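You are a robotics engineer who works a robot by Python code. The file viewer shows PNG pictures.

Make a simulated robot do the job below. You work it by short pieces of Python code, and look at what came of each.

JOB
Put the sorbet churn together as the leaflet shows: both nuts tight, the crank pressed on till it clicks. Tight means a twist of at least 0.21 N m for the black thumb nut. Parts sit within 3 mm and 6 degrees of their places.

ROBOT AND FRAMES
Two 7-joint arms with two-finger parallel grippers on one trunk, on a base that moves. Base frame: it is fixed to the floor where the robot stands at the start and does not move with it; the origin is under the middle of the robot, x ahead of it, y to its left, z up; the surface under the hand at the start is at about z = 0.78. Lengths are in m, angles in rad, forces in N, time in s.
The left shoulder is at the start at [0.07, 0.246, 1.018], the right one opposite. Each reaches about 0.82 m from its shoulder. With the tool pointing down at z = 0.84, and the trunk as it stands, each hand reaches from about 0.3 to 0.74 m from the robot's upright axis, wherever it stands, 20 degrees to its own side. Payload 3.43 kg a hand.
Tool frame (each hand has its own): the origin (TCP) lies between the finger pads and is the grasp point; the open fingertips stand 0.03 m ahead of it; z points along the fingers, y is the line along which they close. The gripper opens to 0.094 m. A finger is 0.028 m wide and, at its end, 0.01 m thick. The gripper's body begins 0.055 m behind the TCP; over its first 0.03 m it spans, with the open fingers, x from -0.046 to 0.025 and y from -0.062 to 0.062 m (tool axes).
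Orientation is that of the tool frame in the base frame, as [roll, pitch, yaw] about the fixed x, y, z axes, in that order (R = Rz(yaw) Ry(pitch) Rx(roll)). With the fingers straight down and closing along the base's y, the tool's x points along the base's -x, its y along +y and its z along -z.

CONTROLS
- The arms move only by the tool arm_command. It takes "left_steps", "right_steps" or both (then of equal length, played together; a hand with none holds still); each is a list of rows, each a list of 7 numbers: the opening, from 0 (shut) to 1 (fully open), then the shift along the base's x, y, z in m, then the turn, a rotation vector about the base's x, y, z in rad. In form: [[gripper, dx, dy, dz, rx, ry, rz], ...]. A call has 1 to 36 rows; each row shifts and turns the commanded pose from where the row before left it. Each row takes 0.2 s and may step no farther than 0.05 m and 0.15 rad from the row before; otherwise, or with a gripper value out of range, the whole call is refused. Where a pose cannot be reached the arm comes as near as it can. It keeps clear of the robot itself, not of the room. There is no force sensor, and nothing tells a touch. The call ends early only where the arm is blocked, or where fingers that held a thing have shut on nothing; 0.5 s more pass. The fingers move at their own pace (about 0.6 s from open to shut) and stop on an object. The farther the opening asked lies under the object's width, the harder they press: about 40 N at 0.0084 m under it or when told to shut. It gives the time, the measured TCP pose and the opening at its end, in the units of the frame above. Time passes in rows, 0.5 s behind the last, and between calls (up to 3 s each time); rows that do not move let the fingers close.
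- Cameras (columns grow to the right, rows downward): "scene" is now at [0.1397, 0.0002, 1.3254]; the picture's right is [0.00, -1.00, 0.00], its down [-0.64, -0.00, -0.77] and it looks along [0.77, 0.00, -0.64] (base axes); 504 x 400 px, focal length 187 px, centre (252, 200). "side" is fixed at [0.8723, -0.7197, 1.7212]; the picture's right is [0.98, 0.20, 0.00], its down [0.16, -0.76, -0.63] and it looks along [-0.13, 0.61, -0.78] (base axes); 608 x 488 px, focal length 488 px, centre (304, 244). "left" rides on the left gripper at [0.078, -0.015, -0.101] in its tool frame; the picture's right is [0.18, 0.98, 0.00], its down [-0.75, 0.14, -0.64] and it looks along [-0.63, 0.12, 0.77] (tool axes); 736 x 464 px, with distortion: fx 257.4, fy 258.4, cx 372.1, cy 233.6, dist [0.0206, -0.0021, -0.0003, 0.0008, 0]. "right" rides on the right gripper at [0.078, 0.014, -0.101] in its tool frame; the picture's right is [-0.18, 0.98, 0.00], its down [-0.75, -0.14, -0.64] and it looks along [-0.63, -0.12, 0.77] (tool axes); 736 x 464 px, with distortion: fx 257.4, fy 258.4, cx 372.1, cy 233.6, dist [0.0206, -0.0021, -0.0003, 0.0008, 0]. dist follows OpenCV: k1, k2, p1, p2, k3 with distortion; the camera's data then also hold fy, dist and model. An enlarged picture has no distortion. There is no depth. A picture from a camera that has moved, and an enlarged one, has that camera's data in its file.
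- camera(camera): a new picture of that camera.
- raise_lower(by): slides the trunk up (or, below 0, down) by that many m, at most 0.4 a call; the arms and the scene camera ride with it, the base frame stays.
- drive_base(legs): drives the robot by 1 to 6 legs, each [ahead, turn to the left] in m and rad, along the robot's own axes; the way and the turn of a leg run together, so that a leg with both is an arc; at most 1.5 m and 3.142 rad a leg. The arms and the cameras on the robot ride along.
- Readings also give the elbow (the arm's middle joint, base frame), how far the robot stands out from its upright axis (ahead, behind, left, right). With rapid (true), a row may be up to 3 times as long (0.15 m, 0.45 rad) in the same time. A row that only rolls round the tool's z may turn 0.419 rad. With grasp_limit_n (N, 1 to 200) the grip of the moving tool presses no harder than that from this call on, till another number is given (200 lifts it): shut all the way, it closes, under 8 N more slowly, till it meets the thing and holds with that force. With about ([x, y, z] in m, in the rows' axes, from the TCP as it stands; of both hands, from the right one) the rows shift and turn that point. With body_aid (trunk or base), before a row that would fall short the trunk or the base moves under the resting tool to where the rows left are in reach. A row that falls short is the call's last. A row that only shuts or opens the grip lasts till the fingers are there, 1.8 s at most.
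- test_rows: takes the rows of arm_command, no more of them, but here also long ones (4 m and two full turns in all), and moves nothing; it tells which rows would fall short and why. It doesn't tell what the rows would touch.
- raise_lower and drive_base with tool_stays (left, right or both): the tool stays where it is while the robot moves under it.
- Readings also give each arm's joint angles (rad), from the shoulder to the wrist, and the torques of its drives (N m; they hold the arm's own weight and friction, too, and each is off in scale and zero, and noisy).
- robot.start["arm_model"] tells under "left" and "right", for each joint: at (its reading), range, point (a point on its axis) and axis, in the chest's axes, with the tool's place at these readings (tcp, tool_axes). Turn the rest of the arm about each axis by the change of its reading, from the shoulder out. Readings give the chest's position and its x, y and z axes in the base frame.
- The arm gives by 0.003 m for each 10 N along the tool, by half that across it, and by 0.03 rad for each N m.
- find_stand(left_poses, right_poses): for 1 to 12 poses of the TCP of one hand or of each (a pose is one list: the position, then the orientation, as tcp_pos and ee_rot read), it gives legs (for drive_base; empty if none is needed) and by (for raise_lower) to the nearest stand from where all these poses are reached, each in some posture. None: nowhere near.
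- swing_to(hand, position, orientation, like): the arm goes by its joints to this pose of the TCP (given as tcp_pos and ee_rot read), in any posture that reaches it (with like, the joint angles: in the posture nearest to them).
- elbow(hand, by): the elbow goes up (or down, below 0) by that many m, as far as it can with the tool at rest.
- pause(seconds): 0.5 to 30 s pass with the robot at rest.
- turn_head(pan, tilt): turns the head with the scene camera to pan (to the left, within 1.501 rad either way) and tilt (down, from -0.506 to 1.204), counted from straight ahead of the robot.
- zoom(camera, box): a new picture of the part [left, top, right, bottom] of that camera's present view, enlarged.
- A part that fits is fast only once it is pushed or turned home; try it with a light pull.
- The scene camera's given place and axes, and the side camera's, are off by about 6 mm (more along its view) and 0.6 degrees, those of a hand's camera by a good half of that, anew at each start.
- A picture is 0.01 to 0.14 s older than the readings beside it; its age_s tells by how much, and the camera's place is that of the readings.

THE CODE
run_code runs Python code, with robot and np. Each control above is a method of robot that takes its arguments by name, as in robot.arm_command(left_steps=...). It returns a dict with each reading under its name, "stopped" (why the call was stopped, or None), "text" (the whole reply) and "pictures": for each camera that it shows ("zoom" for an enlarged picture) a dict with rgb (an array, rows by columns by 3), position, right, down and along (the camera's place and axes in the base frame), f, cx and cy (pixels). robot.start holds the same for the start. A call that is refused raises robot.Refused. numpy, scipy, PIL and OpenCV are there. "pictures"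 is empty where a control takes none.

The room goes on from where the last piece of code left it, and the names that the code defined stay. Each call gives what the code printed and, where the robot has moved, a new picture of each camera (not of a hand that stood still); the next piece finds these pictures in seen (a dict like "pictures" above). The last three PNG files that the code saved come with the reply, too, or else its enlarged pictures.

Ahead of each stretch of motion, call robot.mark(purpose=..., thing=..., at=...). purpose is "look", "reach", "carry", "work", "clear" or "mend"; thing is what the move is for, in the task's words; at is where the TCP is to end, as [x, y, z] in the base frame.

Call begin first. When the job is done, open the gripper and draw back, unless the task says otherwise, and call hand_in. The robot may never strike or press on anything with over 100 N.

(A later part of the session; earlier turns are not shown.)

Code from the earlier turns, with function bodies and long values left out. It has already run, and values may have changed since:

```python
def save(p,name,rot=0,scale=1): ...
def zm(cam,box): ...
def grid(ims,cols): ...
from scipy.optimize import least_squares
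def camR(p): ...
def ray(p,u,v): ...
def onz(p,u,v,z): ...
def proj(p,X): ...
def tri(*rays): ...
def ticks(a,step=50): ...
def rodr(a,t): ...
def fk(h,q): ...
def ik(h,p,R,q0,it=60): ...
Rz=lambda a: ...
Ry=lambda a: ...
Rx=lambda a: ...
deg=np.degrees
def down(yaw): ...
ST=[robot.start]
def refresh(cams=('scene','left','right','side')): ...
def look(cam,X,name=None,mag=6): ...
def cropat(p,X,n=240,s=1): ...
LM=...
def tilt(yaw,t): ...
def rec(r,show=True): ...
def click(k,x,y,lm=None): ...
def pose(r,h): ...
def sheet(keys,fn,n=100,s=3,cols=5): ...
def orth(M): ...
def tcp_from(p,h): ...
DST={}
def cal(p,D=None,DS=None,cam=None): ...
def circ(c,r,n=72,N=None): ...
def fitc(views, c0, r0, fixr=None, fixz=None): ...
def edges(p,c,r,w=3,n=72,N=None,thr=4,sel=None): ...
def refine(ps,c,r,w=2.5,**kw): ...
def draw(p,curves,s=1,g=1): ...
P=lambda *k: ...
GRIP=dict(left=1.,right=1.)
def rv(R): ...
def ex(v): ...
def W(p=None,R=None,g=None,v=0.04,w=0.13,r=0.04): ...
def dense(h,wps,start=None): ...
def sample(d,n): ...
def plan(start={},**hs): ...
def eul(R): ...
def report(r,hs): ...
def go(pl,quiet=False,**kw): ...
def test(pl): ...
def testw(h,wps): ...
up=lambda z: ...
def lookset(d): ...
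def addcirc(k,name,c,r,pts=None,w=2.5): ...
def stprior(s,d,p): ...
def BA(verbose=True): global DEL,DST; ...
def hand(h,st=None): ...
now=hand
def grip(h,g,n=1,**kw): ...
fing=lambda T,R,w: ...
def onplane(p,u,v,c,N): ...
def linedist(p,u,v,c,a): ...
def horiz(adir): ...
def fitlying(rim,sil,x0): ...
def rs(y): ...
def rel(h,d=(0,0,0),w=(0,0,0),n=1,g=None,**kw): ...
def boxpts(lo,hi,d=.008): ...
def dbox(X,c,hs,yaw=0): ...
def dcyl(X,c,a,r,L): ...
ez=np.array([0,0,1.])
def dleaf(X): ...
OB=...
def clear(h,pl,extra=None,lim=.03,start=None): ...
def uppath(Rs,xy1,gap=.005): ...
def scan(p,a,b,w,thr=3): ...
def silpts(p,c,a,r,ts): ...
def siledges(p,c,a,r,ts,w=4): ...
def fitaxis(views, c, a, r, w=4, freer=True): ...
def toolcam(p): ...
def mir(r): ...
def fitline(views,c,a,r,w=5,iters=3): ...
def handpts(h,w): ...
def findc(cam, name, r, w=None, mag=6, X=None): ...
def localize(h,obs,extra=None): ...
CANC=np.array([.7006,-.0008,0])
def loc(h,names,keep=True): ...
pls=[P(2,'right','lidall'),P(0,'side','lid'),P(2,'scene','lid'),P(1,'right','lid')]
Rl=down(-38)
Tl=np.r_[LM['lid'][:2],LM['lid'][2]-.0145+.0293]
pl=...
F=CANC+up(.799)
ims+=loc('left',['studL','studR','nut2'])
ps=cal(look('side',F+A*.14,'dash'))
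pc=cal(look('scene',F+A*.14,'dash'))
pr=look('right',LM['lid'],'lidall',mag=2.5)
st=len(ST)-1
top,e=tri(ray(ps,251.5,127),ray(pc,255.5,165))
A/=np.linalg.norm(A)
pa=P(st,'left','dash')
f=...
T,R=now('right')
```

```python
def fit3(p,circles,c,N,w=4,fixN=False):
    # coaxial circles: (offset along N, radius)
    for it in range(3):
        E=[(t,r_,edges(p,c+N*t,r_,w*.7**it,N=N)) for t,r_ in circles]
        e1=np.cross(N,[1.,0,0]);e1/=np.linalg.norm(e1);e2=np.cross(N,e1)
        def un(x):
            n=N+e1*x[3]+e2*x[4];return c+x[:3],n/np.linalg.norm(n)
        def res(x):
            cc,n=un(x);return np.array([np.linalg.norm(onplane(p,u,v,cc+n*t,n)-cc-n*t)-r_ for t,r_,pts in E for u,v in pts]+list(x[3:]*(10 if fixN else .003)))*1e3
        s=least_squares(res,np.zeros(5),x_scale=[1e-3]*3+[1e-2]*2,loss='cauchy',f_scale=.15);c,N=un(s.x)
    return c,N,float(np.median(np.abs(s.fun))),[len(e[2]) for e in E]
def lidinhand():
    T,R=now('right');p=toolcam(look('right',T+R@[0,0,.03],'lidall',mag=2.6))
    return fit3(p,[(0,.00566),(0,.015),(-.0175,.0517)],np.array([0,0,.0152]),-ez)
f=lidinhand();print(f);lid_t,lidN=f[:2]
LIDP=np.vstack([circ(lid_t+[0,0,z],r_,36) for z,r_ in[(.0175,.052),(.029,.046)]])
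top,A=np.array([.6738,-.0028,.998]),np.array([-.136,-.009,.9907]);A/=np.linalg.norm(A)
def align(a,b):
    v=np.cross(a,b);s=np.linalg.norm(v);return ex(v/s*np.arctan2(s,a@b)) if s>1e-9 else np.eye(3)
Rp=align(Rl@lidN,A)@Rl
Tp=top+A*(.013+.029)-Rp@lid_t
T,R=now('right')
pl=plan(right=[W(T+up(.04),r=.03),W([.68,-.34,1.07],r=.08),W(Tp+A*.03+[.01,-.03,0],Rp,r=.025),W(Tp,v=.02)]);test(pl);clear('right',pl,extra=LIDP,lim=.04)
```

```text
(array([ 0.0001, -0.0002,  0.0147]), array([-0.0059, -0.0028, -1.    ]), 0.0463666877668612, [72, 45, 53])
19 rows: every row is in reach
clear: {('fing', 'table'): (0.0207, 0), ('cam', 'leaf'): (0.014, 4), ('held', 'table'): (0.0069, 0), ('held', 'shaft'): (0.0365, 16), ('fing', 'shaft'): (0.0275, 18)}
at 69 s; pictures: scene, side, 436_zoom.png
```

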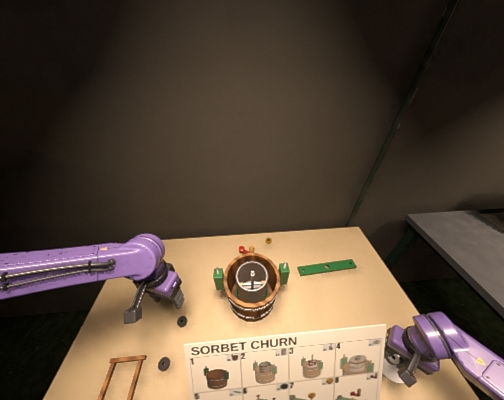

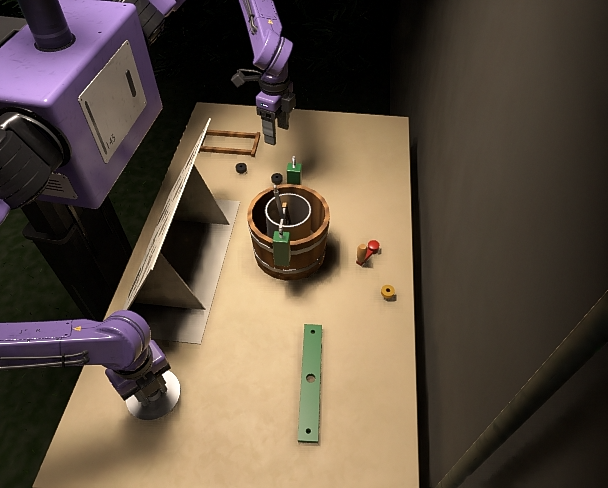

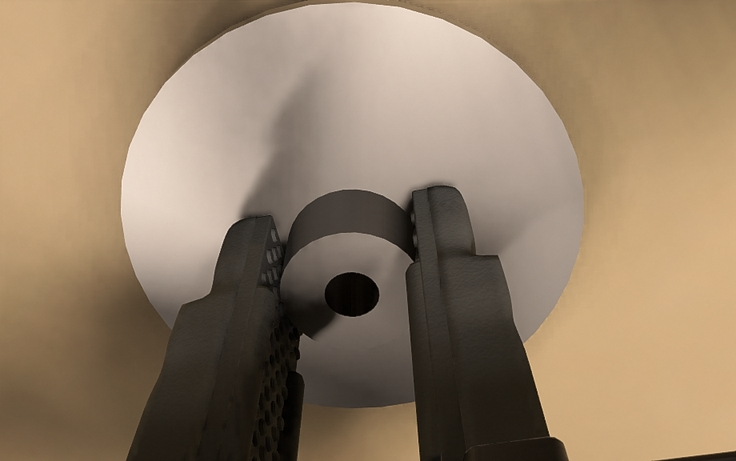

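```python
pl=plan(right=[W(T+up(.04),r=.03),W([.67,-.40,1.07],r=.09),W(Tp+A*.03+[.01,-.03,0],Rp,r=.025),W(Tp,v=.02)]);clear('right',pl,extra=LIDP,lim=.04)
t=robot.test_rows(**pl)['text'];print(t)
if 'every row' in t:
    robot.mark(purpose='carry',thing='lid',at=[.7006,-.0008,.965])
    r=go(pl)
    f=lidinhand();print(f)
```

```text
clear: {('fing', 'table'): (0.0207, 0), ('cam', 'leaf'): (0.0329, 0), ('held', 'table'): (0.0069, 0), ('held', 'shaft'): (0.0366, 17), ('fing', 'shaft'): (0.0275, 19)}
every row is in reach
stopped: None t 73.3 chest z 1.1972
right tcp [ 0.665  -0.0005  1.0553] rpy [  5.07  -5.72 -38.2 ] read [0.6644, -0.0003, 1.0552] w 0.0292
   err mm [-1.19  2.63  1.08] deg [0.26 0.36 0.12]
   q [1.946, 0.377, 1.353, 1.902, 1.251, 1.641, -1.492] tq [13.97, 1.39, 9.53, -2.05, -0.3, -0.03, -0.07] el [0.572, -0.3275, 1.2958]
(array([-0.    , -0.0001,  0.0148]), array([-0.0054, -0.0022, -1.    ]), 0.09885000491250502, [72, 32, 52])
at 73 s; pictures: scene, right, side, 445_zoom.png
```

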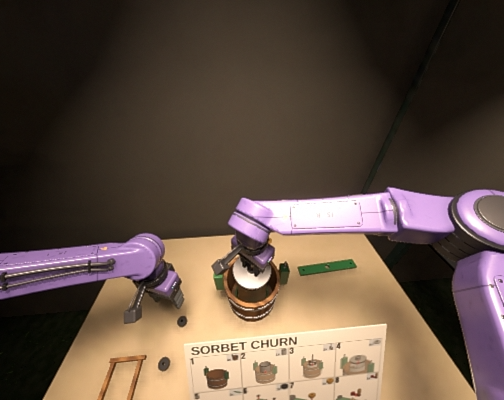

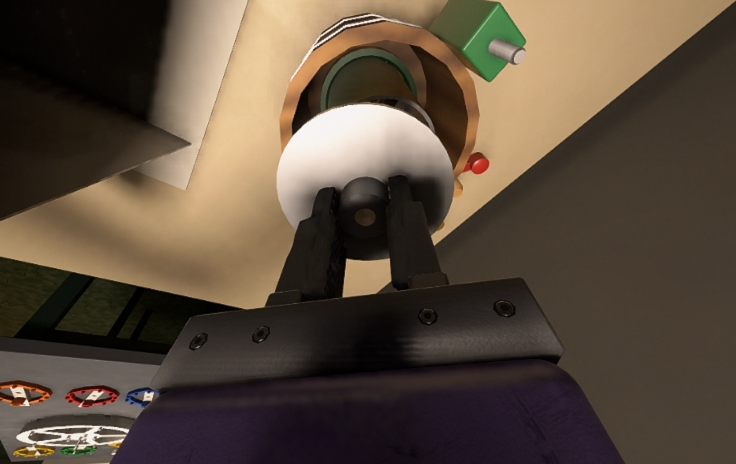

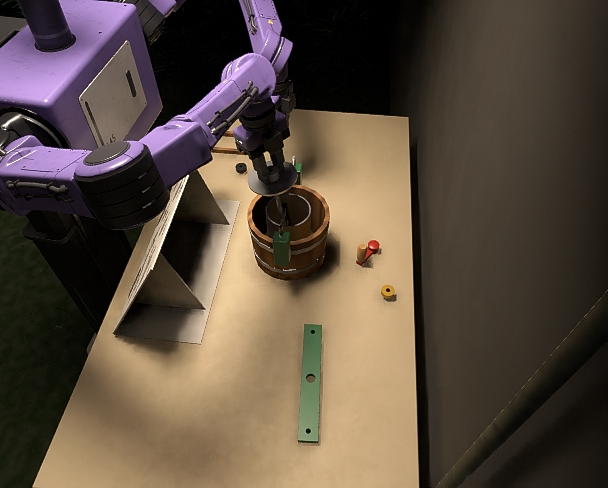

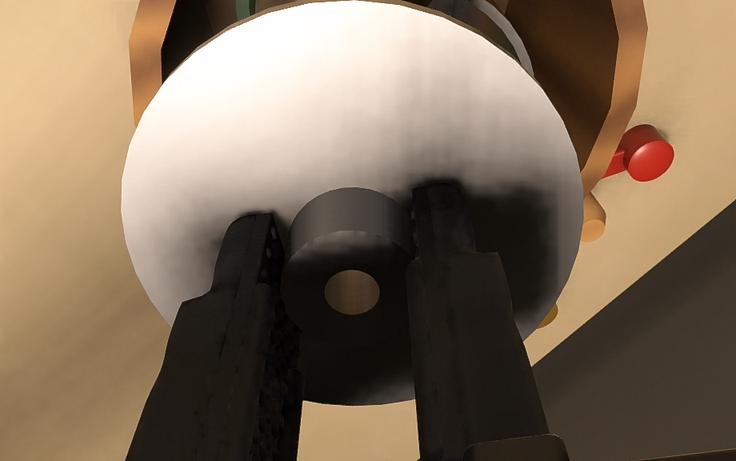

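```python
def fit3m(ps,circles,c,N,w=4,wN=.003):
    for it in range(3):
        E=[(p,t,r_,edges(p,c+N*t,r_,w*.7**it,N=N)) for p in ps for t,r_ in circles]
        e1=np.cross(N,[1.,0,0]);e1/=np.linalg.norm(e1);e2=np.cross(N,e1)
        def un(x):
            n=N+e1*x[3]+e2*x[4];return c+x[:3],n/np.linalg.norm(n)
        def res(x):
            cc,n=un(x);return np.array([np.linalg.norm(onplane(p,u,v,cc+n*t,n)-cc-n*t)-r_ for p,t,r_,pts in E for u,v in pts]+list(x[3:]*wN))*1e3
        s=least_squares(res,np.zeros(5),x_scale=[1e-3]*3+[1e-2]*2,loss='cauchy',f_scale=.15);c,N=un(s.x)
    return c,N,float(np.median(np.abs(s.fun))),[len(e[3]) for e in E]
lid_t,lidN=f[:2]
loc('right',['studL']);T,R=now('right');c=T+R@lid_t;N=R@lidN;print('pred',c,N)
ps=cal(look('side',c-up(.04),'lid2'));pc=cal(look('scene',c-up(.04),'lid2'))
f=fit3m([ps,pc],[(-.0175,.0517)],c,N);print(f);c,N=f[:2]
print('want',top+A*((c-top)@A),(c-top)@A,A)
pa=cal(look('left',top,'lid2',mag=2.5))
save(grid([draw(p,[circ(c-N*.0175,.0517,N=N)]+silpts(p,top,A,.005,-np.arange(.016,.1,.008)),g=.6) for p in (ps,pc,pa)],2),'a.png')
```

```text
studL [0.07 0.88 0.  ] 3.0 0.017
localized right [ 0.6651 -0.0013  1.0551] [  5.05  -5.73 -38.21] shift [ 0.04 -0.75 -0.16] res [-0.3  0.2]
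pred [ 0.667  -0.0013  1.0405] [-0.1298 -0.0128  0.9915]
(array([ 0.667 , -0.0013,  1.0394]), array([-0.132 , -0.0141,  0.9912]), 0.16074039529359596, [55, 55])
want [ 0.6681 -0.0032  1.0395] 0.04190782860895514 [-0.136  -0.009   0.9907]
at 73 s; pictures: a.png
```

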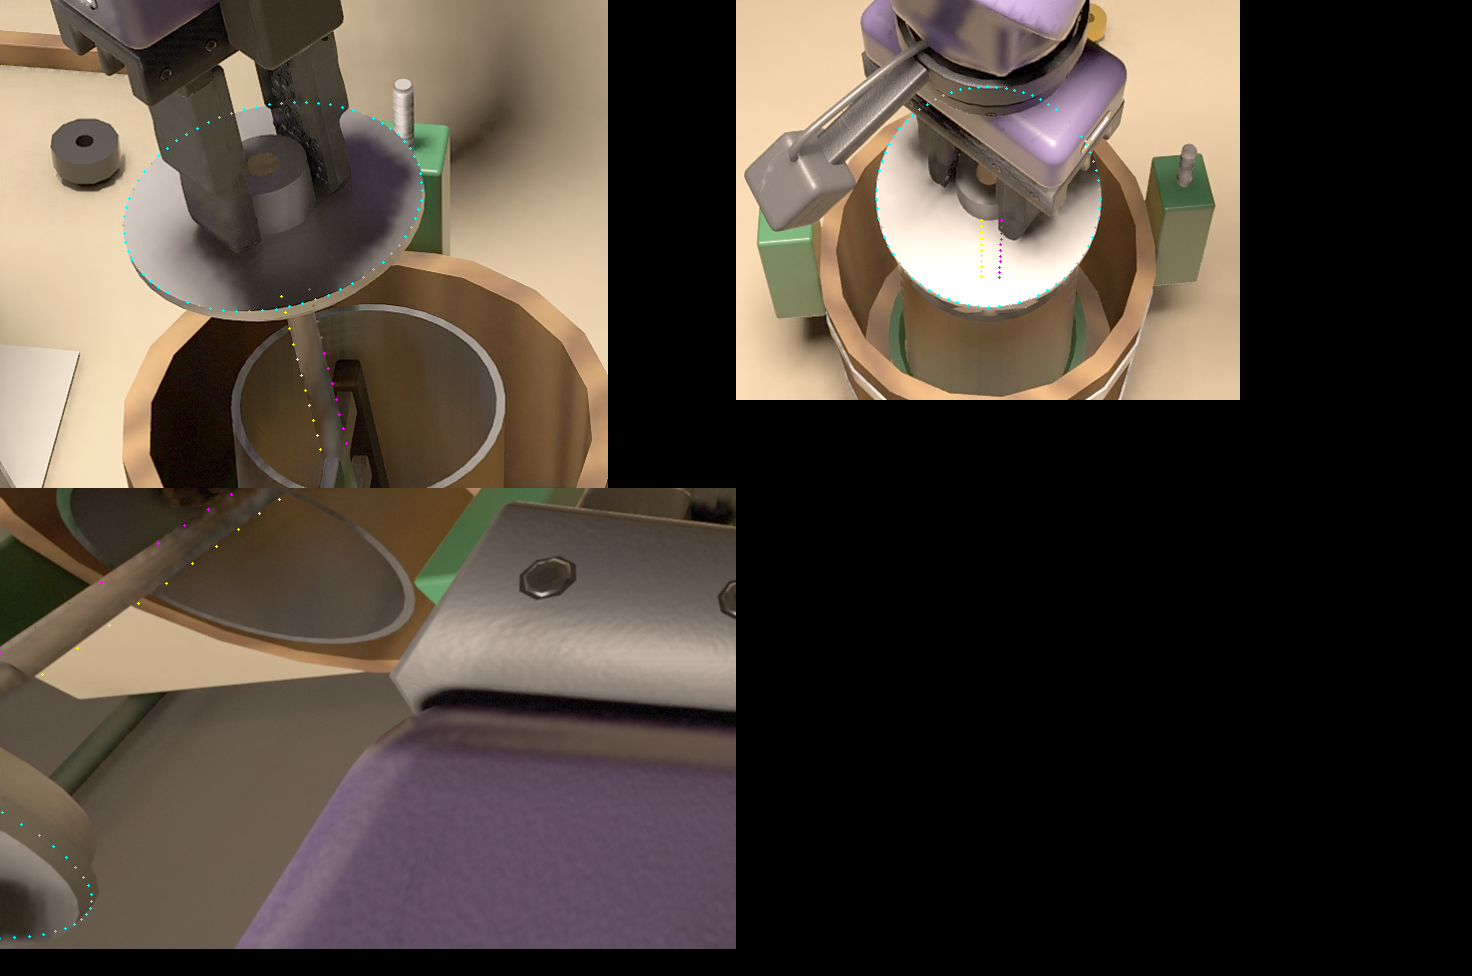

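```python
def lidnow():
    T,R=now('right');c=T+R@lid_t;N=R@lidN
    ps=cal(look('side',c-up(.03),'lid2'));pc=cal(look('scene',c-up(.03),'lid2'))
    f=fit3m([ps,pc],[(-.0175,.0517)],c,N);print('lid',f,'pred',c)
    pa=look('right',T+R@[0,0,.03],'lidall',mag=2.6)
    save(grid([draw(p,[circ(f[0]-f[1]*.0175,.0517,N=f[1])],g=.6) for p in (ps,pc)]+[draw(pa,[],g=.6)],2),'a.png')
    return f[:2]
T,R=now('right');d=top+A*.007+[.0003,0,0]-c; lat=d-A*(d@A)
robot.mark(purpose='carry',thing='lid',at=list(T+d))
r=go(plan(right=[W(T+lat-A*.008,v=.008,r=.002),W(T+d,v=.009)]))
c,N=lidnow();print('want',top+A*((c-top)@A),(c-top)@A)
```

```text
stopped: None t 74.8 chest z 1.1972
right tcp [ 0.6742 -0.0042  1.0206] rpy [  5.08  -5.77 -38.19] read [0.6738, -0.0043, 1.0211] w 0.0292
   err mm [ 2.96 -1.33 -0.06] deg [-0.   -0.04  0.02]
   q [1.887, 0.372, 1.306, 1.89, 1.206, 1.578, -1.464] tq [14.48, 1.05, 9.4, -1.55, -0.37, -0.04, -0.02] el [0.5806, -0.3266, 1.277]
lid (array([ 0.6751, -0.0036,  1.0048]), array([-0.135 , -0.0161,  0.9907]), 0.11282674349489402, [55, 48]) pred [ 0.6761 -0.0042  1.006 ]
want [ 0.6729 -0.0029  1.0045] 0.006578220637720006
at 75 s; pictures: scene, right, side, a.png
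```

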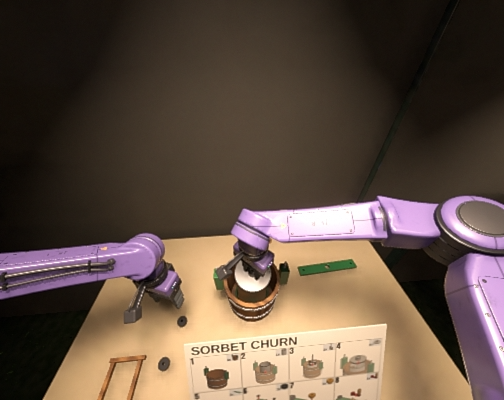

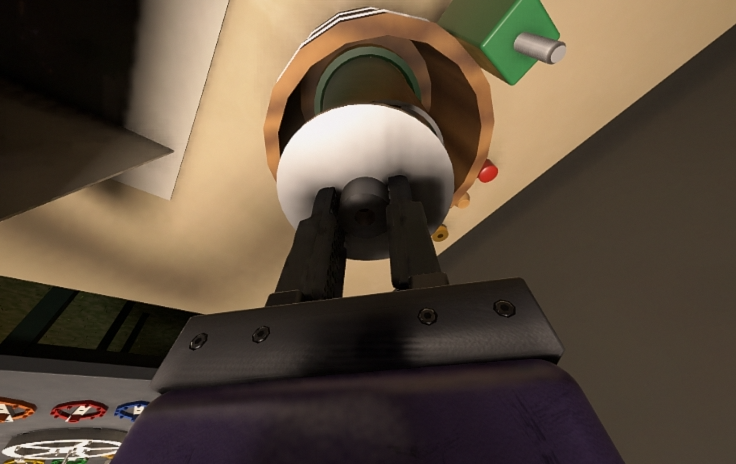

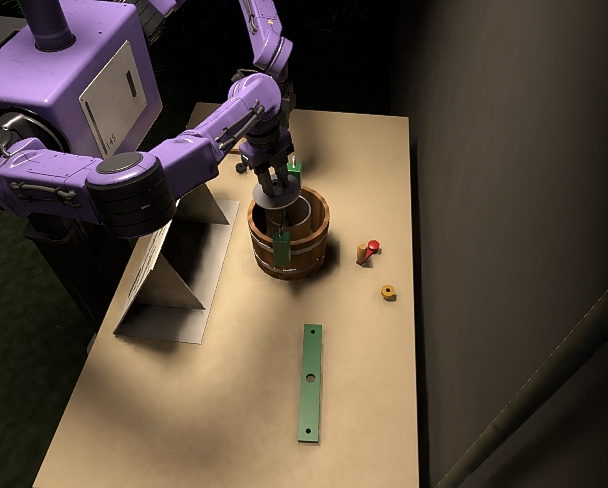

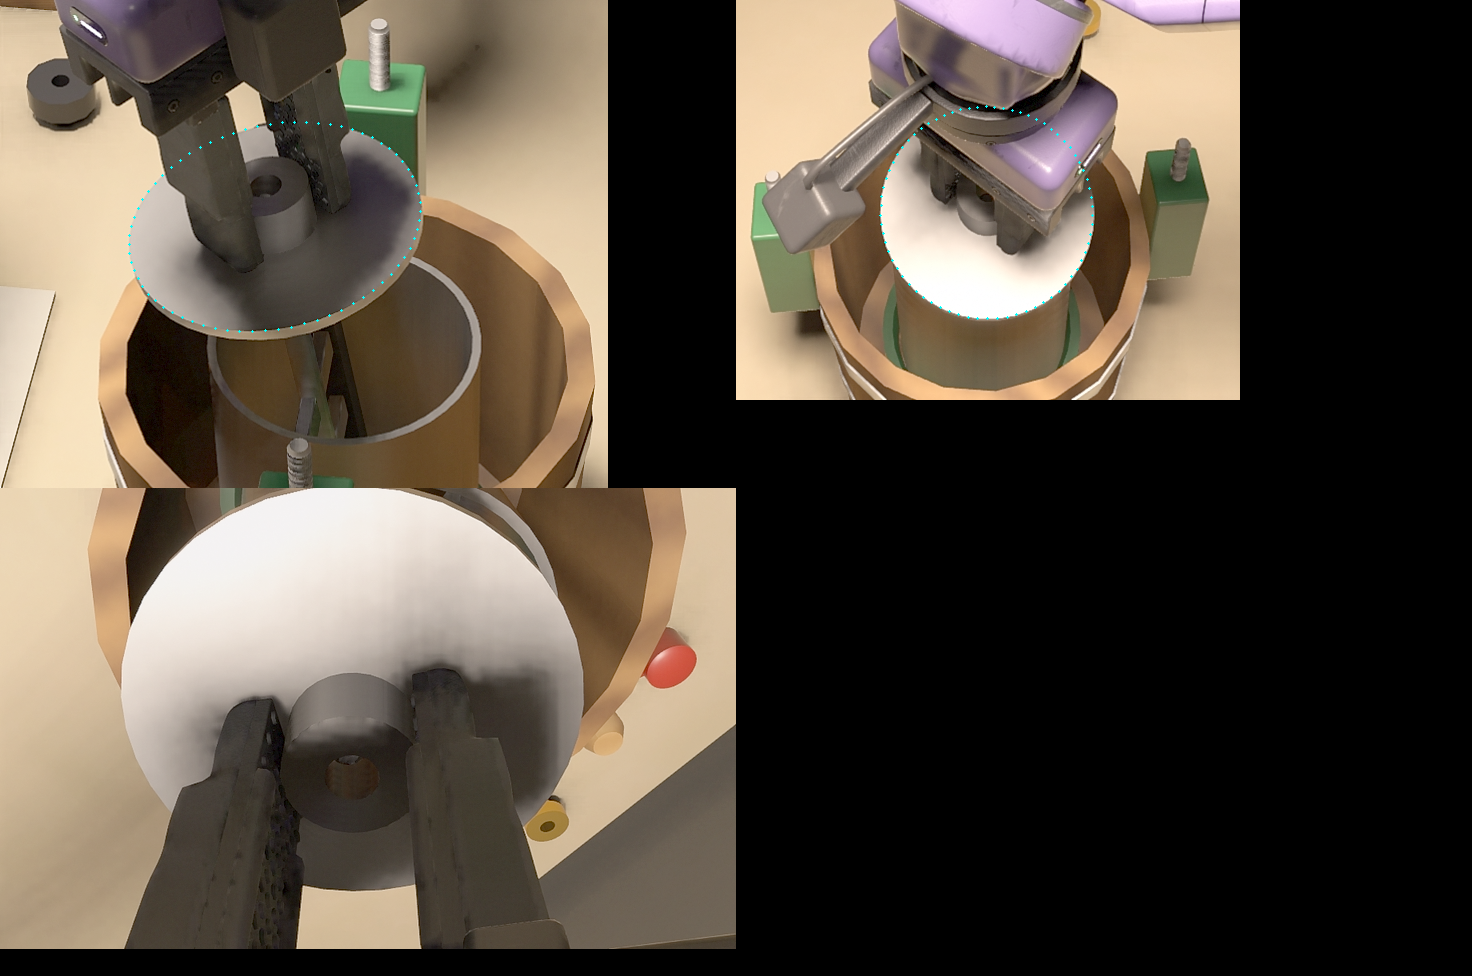

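```python
T,R=now('right');lat=np.array([-.0017,.0006,0])
robot.mark(purpose='carry',thing='lid',at=list(T+lat-A*.009))
r=go(plan(right=[W(T+lat-A*.0015,v=.003,r=.0005),W(T+lat-A*.009,v=.004)]))
c,N=lidnow();print('want',top+A*((c-top)@A),(c-top)@A)
```

```text
stopped: None t 76.3 chest z 1.1972
right tcp [ 0.672  -0.0034  1.0114] rpy [  5.21  -5.82 -38.2 ] read [0.6713, -0.0035, 1.0123] w 0.0292
   err mm [-1.67  0.07 -0.35] deg [ 0.07 -0.13  0.  ]
   q [1.871, 0.37, 1.295, 1.897, 1.192, 1.56, -1.449] tq [14.52, 2.12, 9.62, -1.09, -0.29, 0.07, -0.08] el [0.5789, -0.3286, 1.2713]
lid (array([ 0.674 , -0.0037,  0.9954]), array([-0.1349, -0.0158,  0.9907]), 0.13810871842984476, [56, 50]) pred [ 0.674  -0.0034  0.9967]
want [ 0.6741 -0.0028  0.9955] -0.0025724911017881037
at 76 s; pictures: scene, right, side, a.png
```

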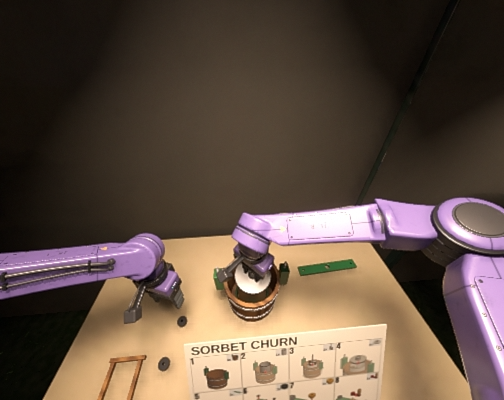

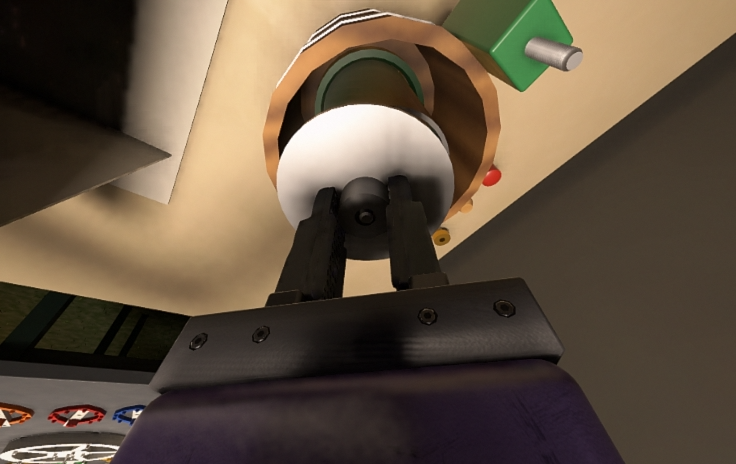

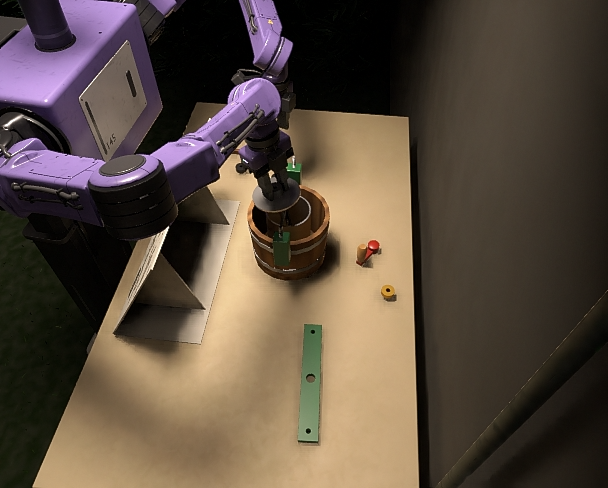

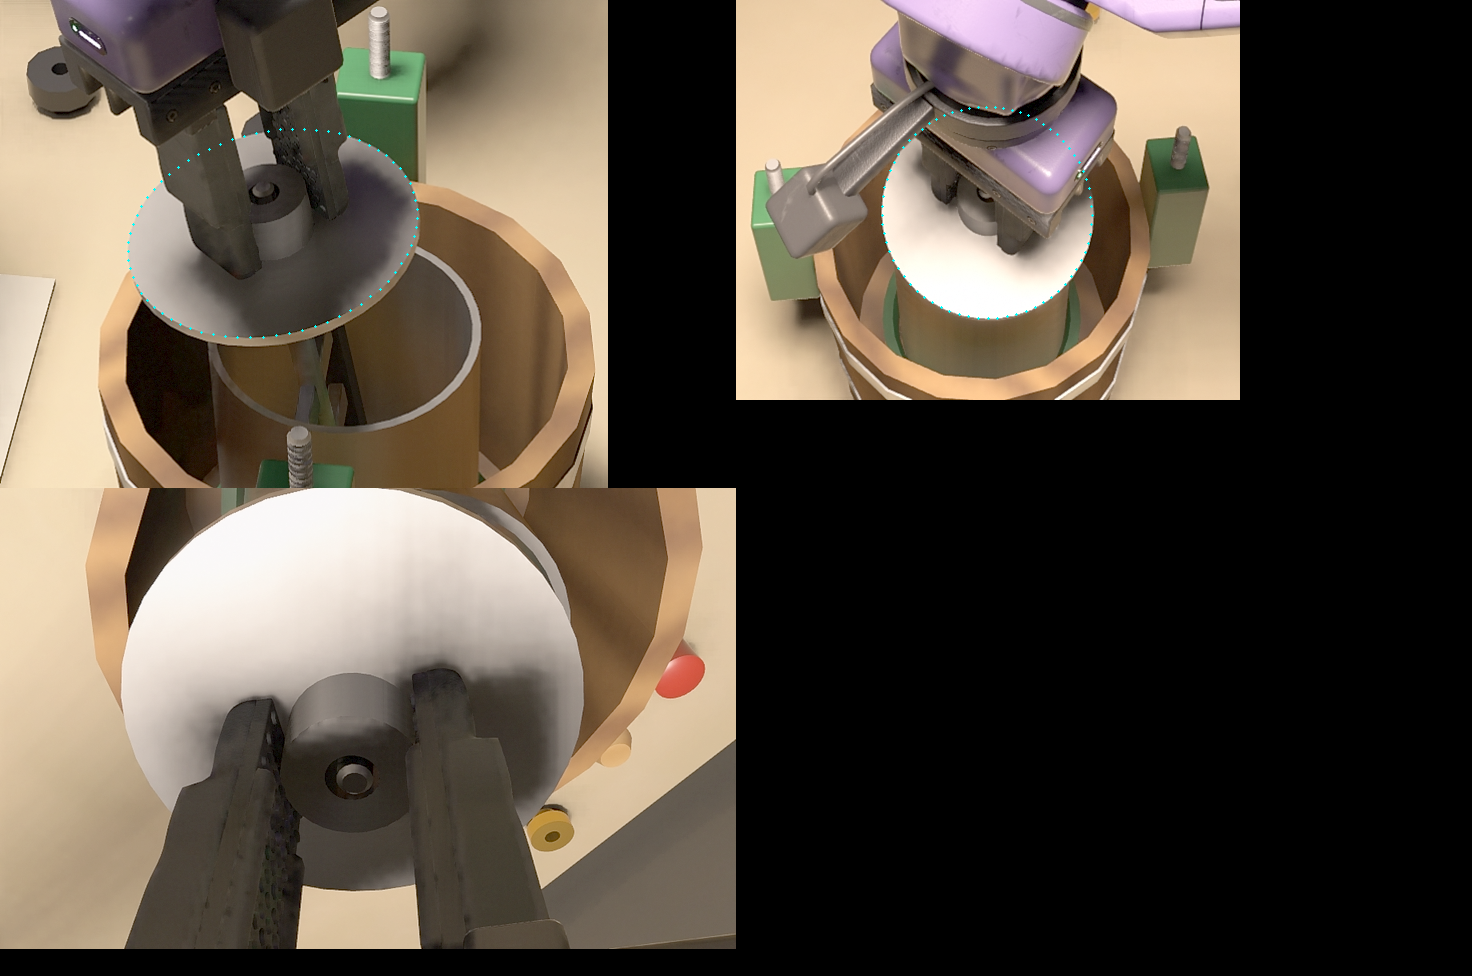

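```python
T,R=now('right');R2=align(N,ez)@R; T2=T+(np.array([.7005,-.001,.9645])-c)+(R-R2)@lid_t
pl=plan(right=[W(T2,R2,v=.011)]);clear('right',pl,extra=LIDP)
robot.mark(purpose='carry',thing='lid',at=list(T2-up(.0135)))
r=go(pl);c,N=lidnow()
```

```text
clear: {('fing', 'shaft'): (-0.0042, 2), ('held', 'shaft'): (0.0192, 5), ('held', 'tub'): (0.0185, 5)}
stopped: None t 77.9 chest z 1.1972
right tcp [0.7003 0.0006 0.9814] rpy [ -0.28  -0.79 -37.85] read [0.7003, 0.0007, 0.9824] w 0.0292
   err mm [-0.31  1.03  0.84] deg [-0.3  -0.41  0.06]
   q [1.789, 0.293, 1.265, 1.679, 1.281, 1.576, -1.618] tq [15.99, 1.8, 9.55, -1.15, -0.17, 0.04, -0.01] el [0.5909, -0.304, 1.2508]
lid (array([0.7   , 0.0005, 0.9641]), array([-0.0059, -0.0002,  1.    ]), 0.1404703921313588, [59, 54]) pred [0.7003 0.0002 0.9667]
at 78 s; pictures: scene, right, side, a.png
```

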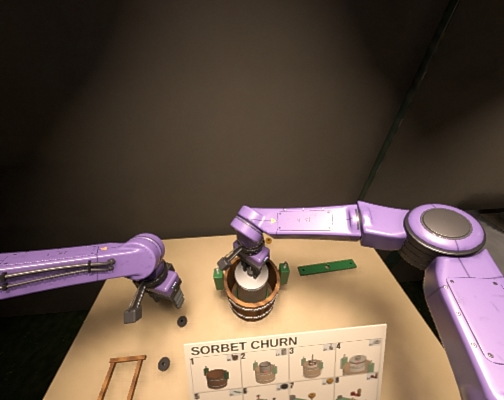

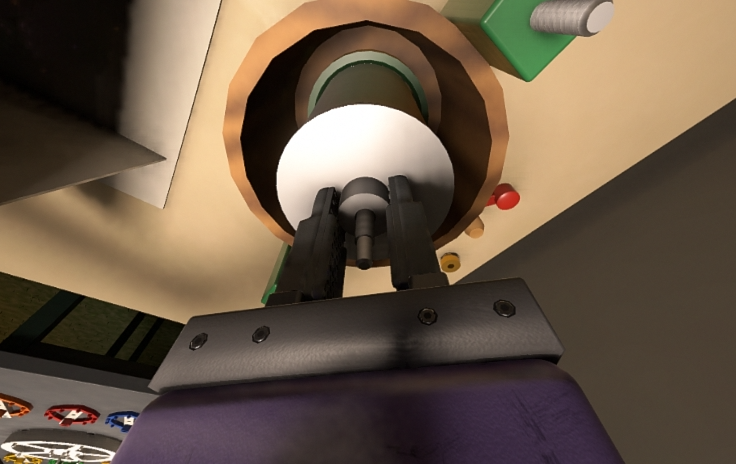

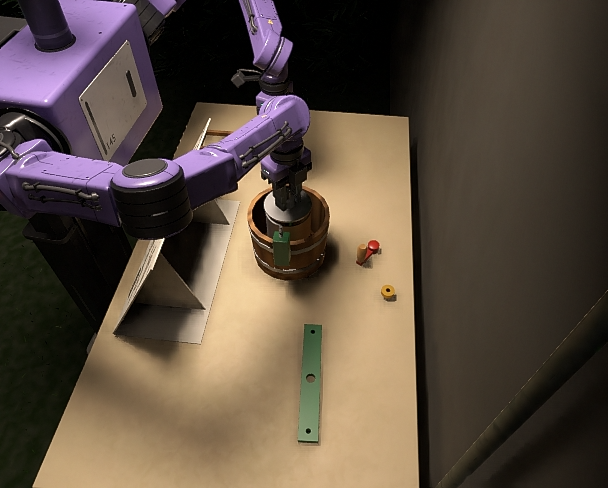

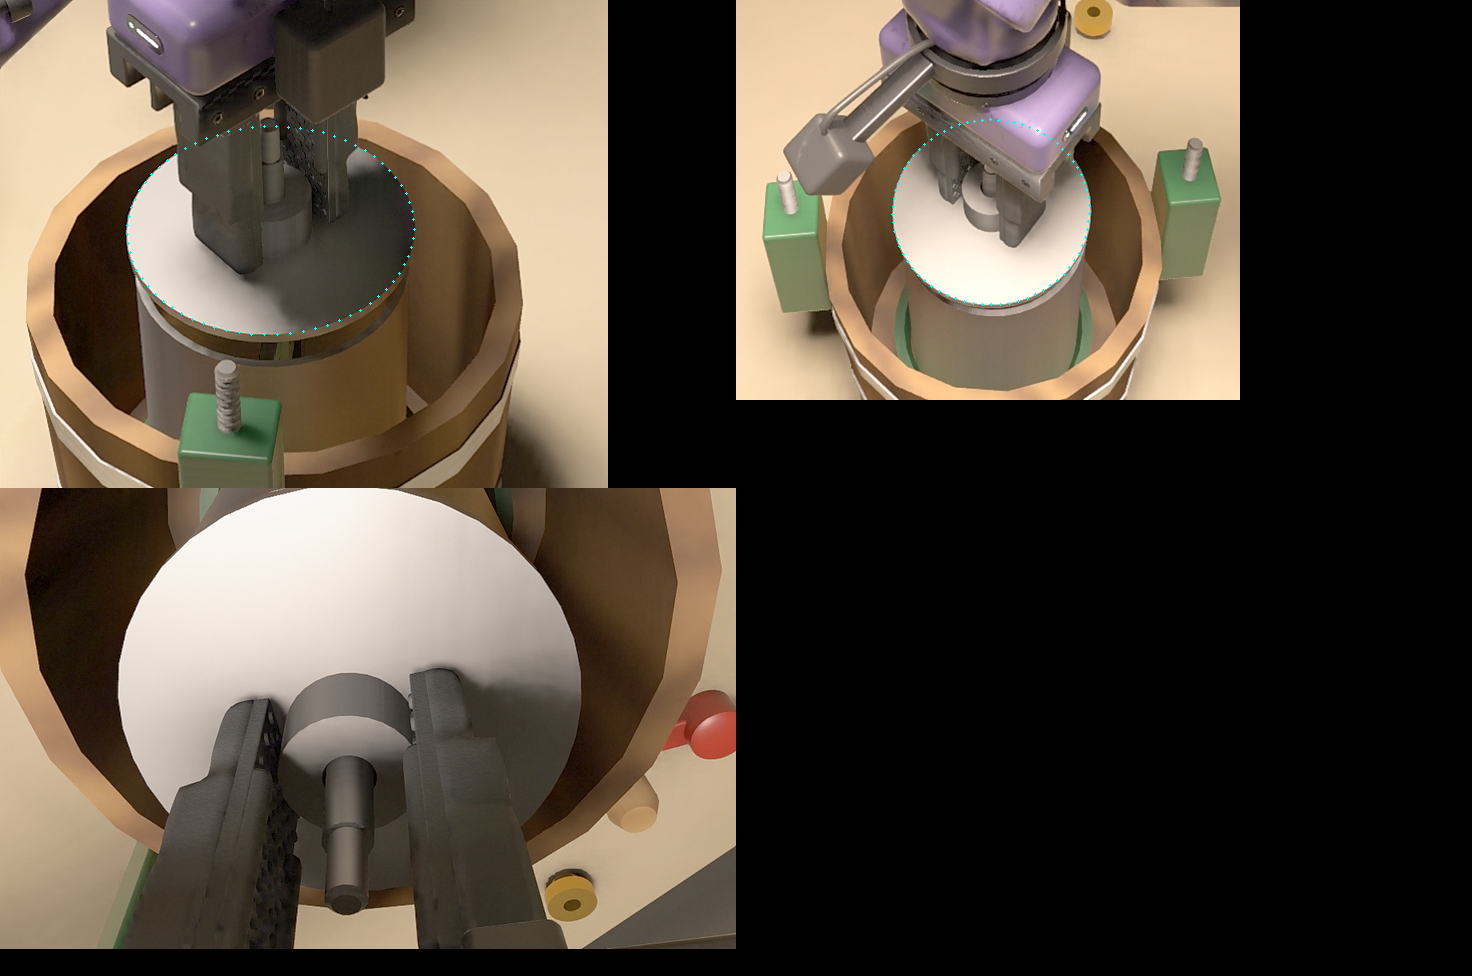

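```python
T,R=now('right');lat=np.array([.0004,-.0011,0])
robot.mark(purpose='carry',thing='lid',at=list(T+lat-up(.0145)))
r=go(plan(right=[W(T+lat-up(.003),Ry(.003)@R,v=.004,r=.001),W(T+lat-up(.0145),v=.005)]));c,N=lidnow()
```

```text
stopped: None t 79.4 chest z 1.1972
right tcp [ 0.7003 -0.0007  0.9671] rpy [ -0.45  -0.3  -37.87] read [0.6999, -0.0005, 0.9671] w 0.0292
   err mm [-0.39 -0.17  0.19] deg [ 0.16  0.32 -0.02]
   q [1.765, 0.293, 1.253, 1.674, 1.274, 1.553, -1.614] tq [15.15, 0.73, 9.35, -1.17, 0.08, 0.25, -0.09] el [0.5909, -0.3074, 1.2422]
lid (array([ 0.6997, -0.0011,  0.951 ]), array([-0.0006, -0.0043,  1.    ]), 0.12633026899802613, [59, 52]) pred [ 0.7002 -0.001   0.9523]
at 79 s; pictures: scene, right, side, a.png
```

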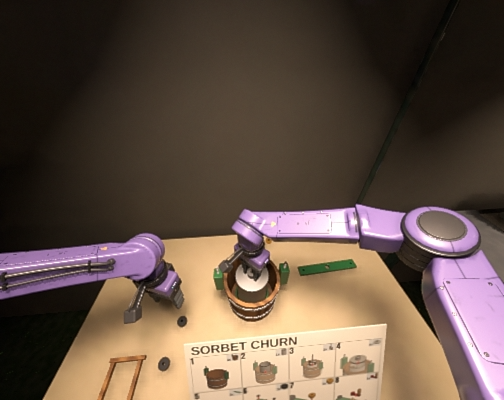

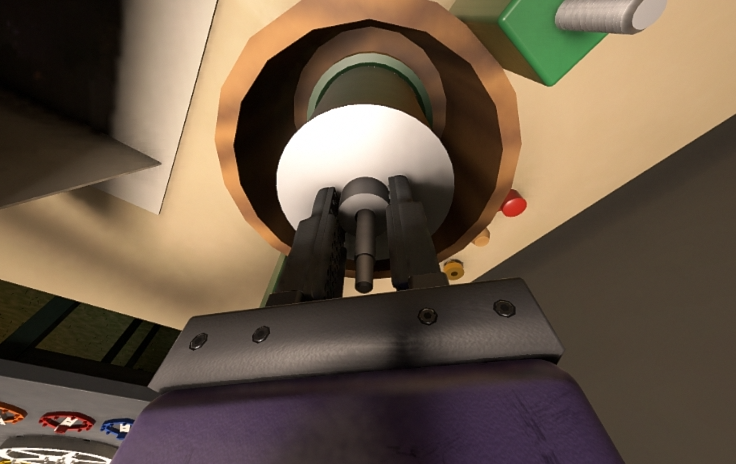

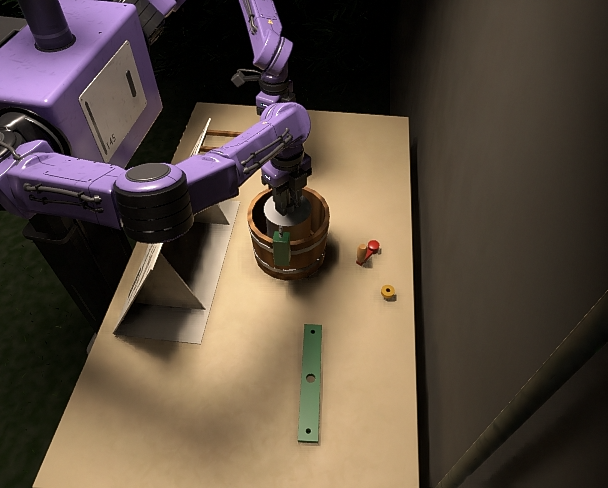

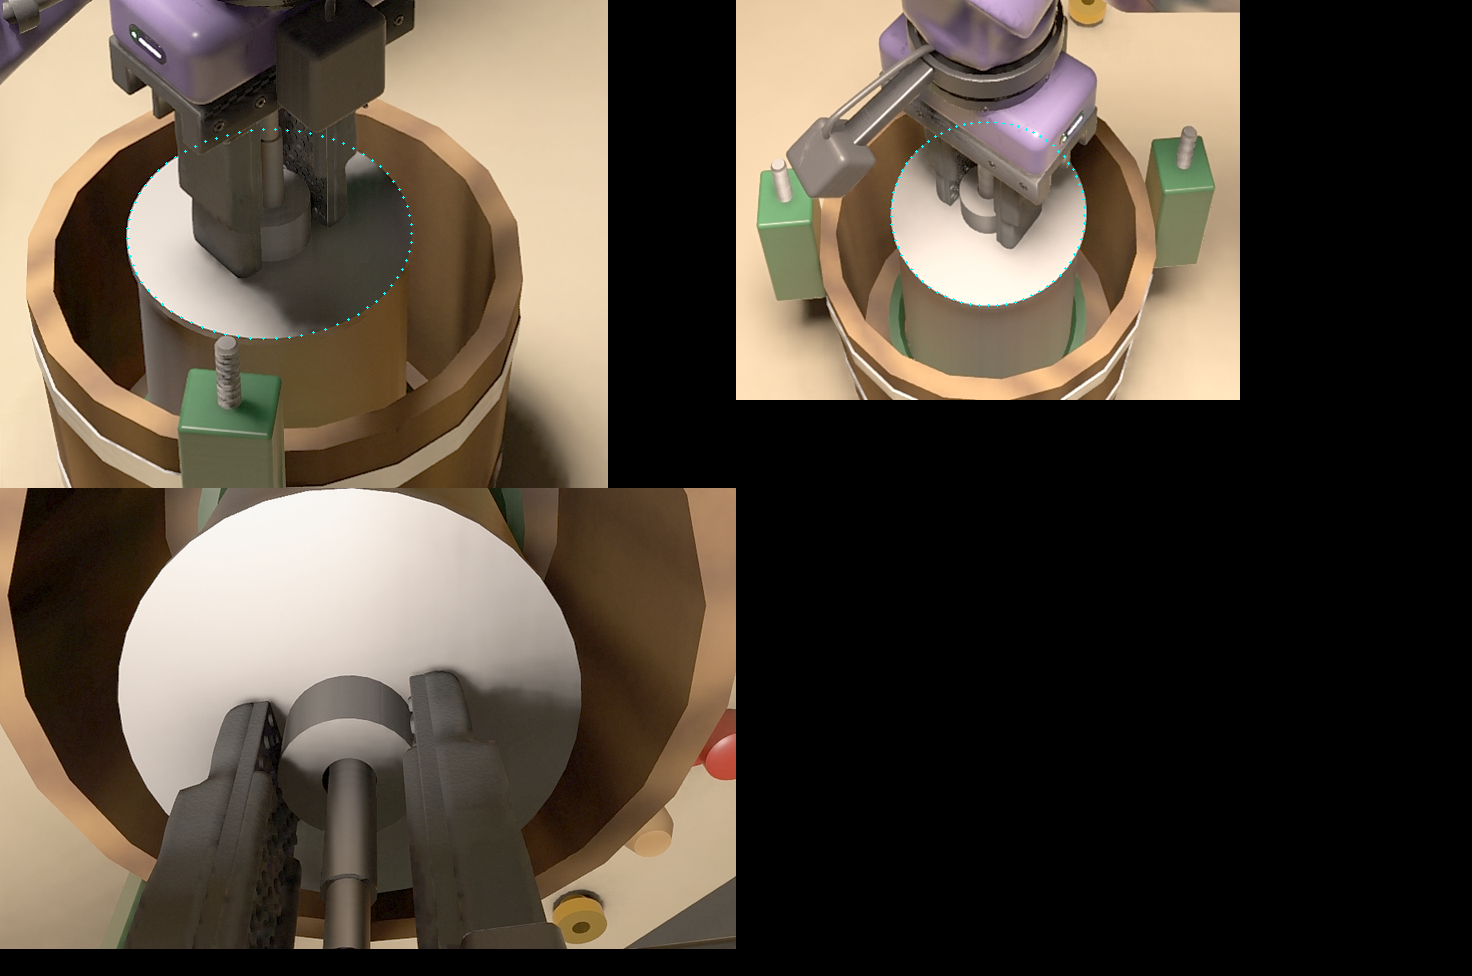

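```python
OB['shaft']=lambda X:dcyl(X,CANC+up(.9),ez,.005,.1)
bd=LM['brF']-LM['brN'];byaw=deg(np.arctan2(bd[1],bd[0]));Rb=down(byaw-180);print(byaw,np.linalg.norm(bd))
Tb=np.r_[LM['brM'][:2],.782+.0295]
T,R=now('right')
w=[W(T+up(.1),g=.55,r=.03),W([.79,-.24,1.04],Rb,g=.68,r=.08),W(Tb+up(.11),r=.04),W(Tb+up(.04))]
GRIP['right']=.5;pl=plan(right=w);clear('right',pl);testw('right',w+[W(Tb),W(Tb+up(.2)),W([.7,0,1.05],down(-85)),W([.7,0,.99])])
robot.mark(purpose='clear',thing='lid',at=list(T+up(.1)))
r=grip('right',.5,quiet=True);print(r['right_gripper_width'])
if r['right_gripper_width']>.04:
    robot.mark(purpose='reach',thing='bridge',at=list(Tb))
    r=go(pl)
    cc=np.array([.7,-.001,.951]);ps=cal(look('side',cc,'lid2'));pc=cal(look('scene',cc,'lid2'))
    print(fit3m([ps,pc],[(-.0175,.0517)],cc,ez))
    ims=loc('right',['brM','brN']);save(grid(ims,2),'b.png')
    save(grid([ps['rgb'],pc['rgb']],2),'a.png')
```

```text
98.21953896995107 0.2079028511902035
clear: {('fing', 'tub'): (0.0254, 0), ('fing', 'shaft'): (0.0185, 0), ('body', 'shaft'): (0.0287, 0)}
every row is in reach
0.047
stopped: None t 83.8 chest z 1.1974
right tcp [ 0.8121 -0.3153  0.8508] rpy [  0.05  -0.06 -81.83] read [0.8115, -0.3156, 0.851] w 0.0632
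   err mm [ 0.35 -1.13 -0.72] deg [-0.05 -0.06 -0.05]
   q [1.543, 0.796, 1.147, 1.325, 1.286, 1.34, -1.585] tq [17.07, 1.06, 8.68, -0.39, -0.13, 0.06, -0.06] el [0.5304, -0.4331, 1.1795]
(array([ 0.6999, -0.0019,  0.9512]), array([-0.0041, -0.0091,  0.9999]), 0.15535822996311927, [70, 61])
brM [-0.7  -1.19  0.  ] 9.26 0.058
brN [-0.25 -0.84  0.  ] 4.97 0.052
localized right [ 0.8126 -0.3145  0.8506] [  0.07  -0.05 -81.85] shift [ 0.44  0.79 -0.2 ] res [ 0.9 -1.1 -0.6  0.6]
at 84 s; pictures: scene, right, side, b.png, a.png
```

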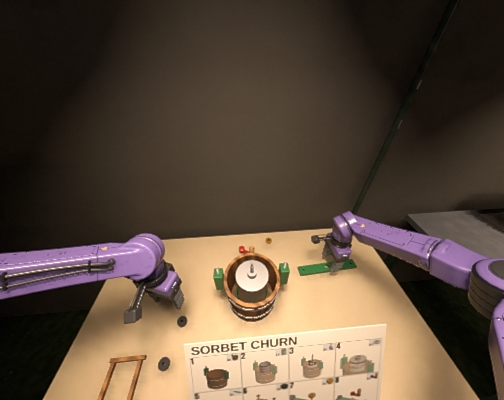

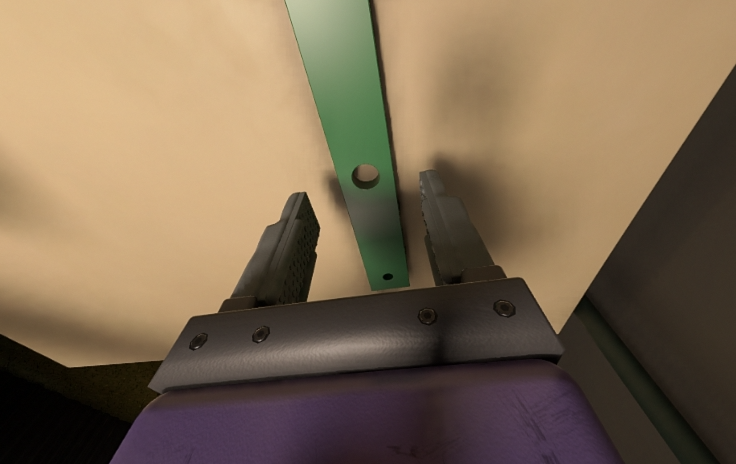

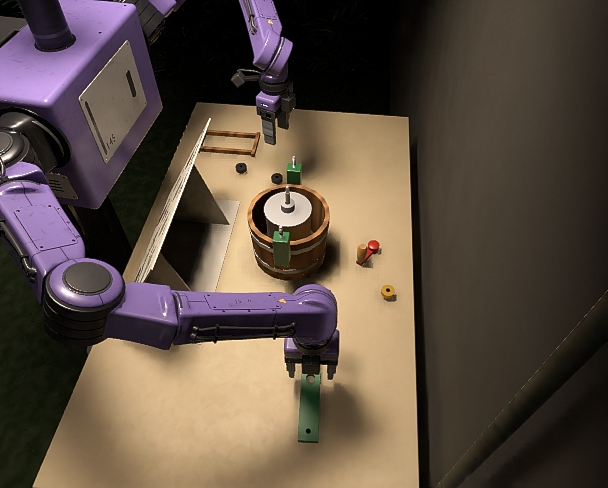

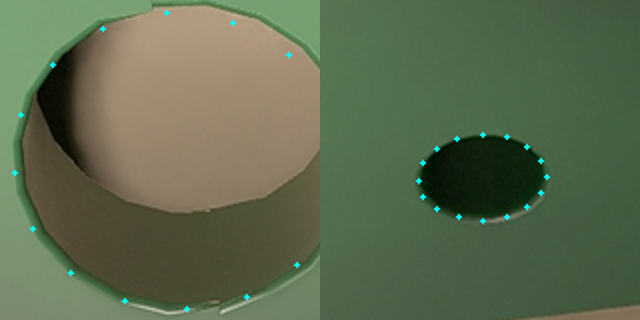

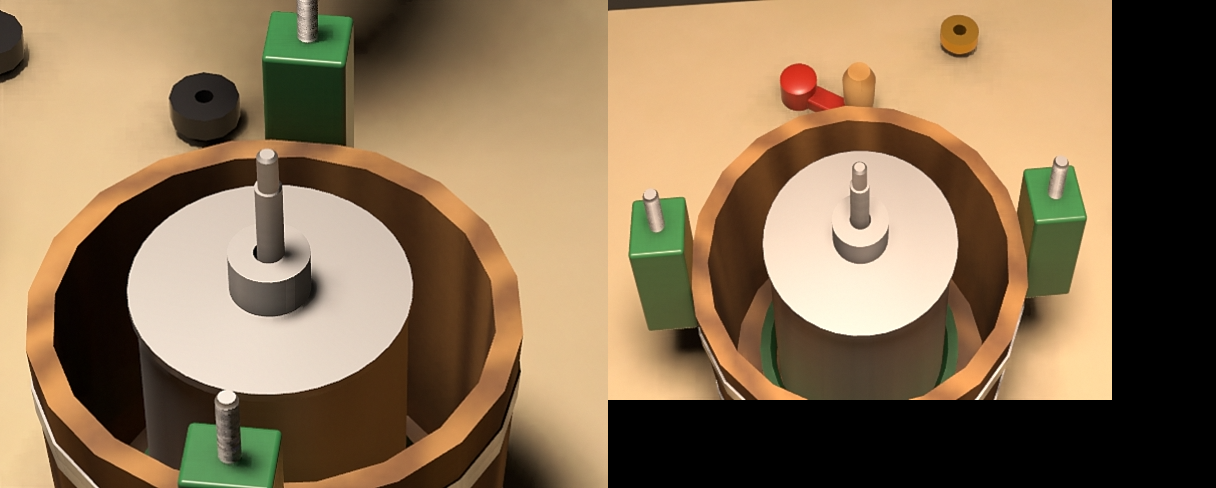

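```python
def stereo(name,r_,X=None,cams=('side','scene')):
    X=LM[name] if X is None else np.array(X); rs=[];ims=[]
    for cam in cams:
        p0,uv,c,r2,e=findc(cam,name,r_,X=X);q=cal(p0);rs.append(ray(q,*uv));ims.append(cropat(dict(q,rgb=draw(q,[circ(c,r2*1.0,8)],g=.7)),c,80,3)[0])
    Y,e=tri(*rs);print(name,Y,e);return Y,ims
ims=[]
for n_,r_,X in [('studL',.003,None),('studR',.003,None),('dtop',.0026,[.7,0,.9995]),('hub',.015,[.7,-.001,.951])]:
    Y,i=stereo(n_,r_,X);ims+=i
    if X is not None: LM[n_]=Y
save(grid(ims,4),'b.png')
robot.mark(purpose='reach',thing='bridge',at=list(Tb))
r=go(plan(right=[W(Tb,Rb,g=.56,v=.018)]))
loc('right',['brM']);T,R=now('right')
if np.linalg.norm(T-Tb)<.002:
    r=grip('right',0)
save(grid([look('right',LM['brM'],'br',mag=2.2)['rgb'],look('scene',LM['brM'],'br')['rgb']],2),'a.png')
```

```text
studL [0.6923 0.1033 0.9903] [0.0, 0.0]
studR [ 0.7095 -0.104   0.9904] [0.0, 0.0]
dtop [ 0.7006 -0.001   1.0001] [0.0, 0.0]
hub [ 0.7    -0.0013  0.9513] [0.0, 0.0]
stopped: None t 84.8 chest z 1.1975
right tcp [ 0.8106 -0.3138  0.8116] rpy [ -0.09   0.   -81.88] read [0.8102, -0.3144, 0.8119] w 0.0522
   err mm [-1.17  0.35  0.06] deg [-0.01  0.09 -0.1 ]
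   q [1.457, 0.75, 1.148, 1.248, 1.302, 1.262, -1.573] tq [16.87, 0.7, 8.21, -0.6, -0.17, 0.03, -0.02] el [0.5331, -0.4269, 1.1601]
brM [-1.13 -1.36  0.  ] 9.31 0.06
localized right [ 0.8115 -0.313   0.811 ] [ -0.08   0.01 -81.87] shift [ 0.91  0.74 -0.57] res [ 0.7 -0.7]
stopped: None t 85.3 chest z 1.1974
right tcp [ 0.8102 -0.3138  0.8118] rpy [ -0.09  -0.07 -81.81] read [0.8099, -0.3142, 0.8121] w 0.0378
   err mm [-1.61  0.34  0.26] deg [-0.08  0.07 -0.03]
   q [1.459, 0.752, 1.148, 1.251, 1.3, 1.262, -1.573] tq [16.62, 1.33, 7.62, -0.35, -0.03, 0.21, -0.03] el [0.5331, -0.4269, 1.1601]
at 85 s; pictures: scene, right, side, b.png, a.png
```

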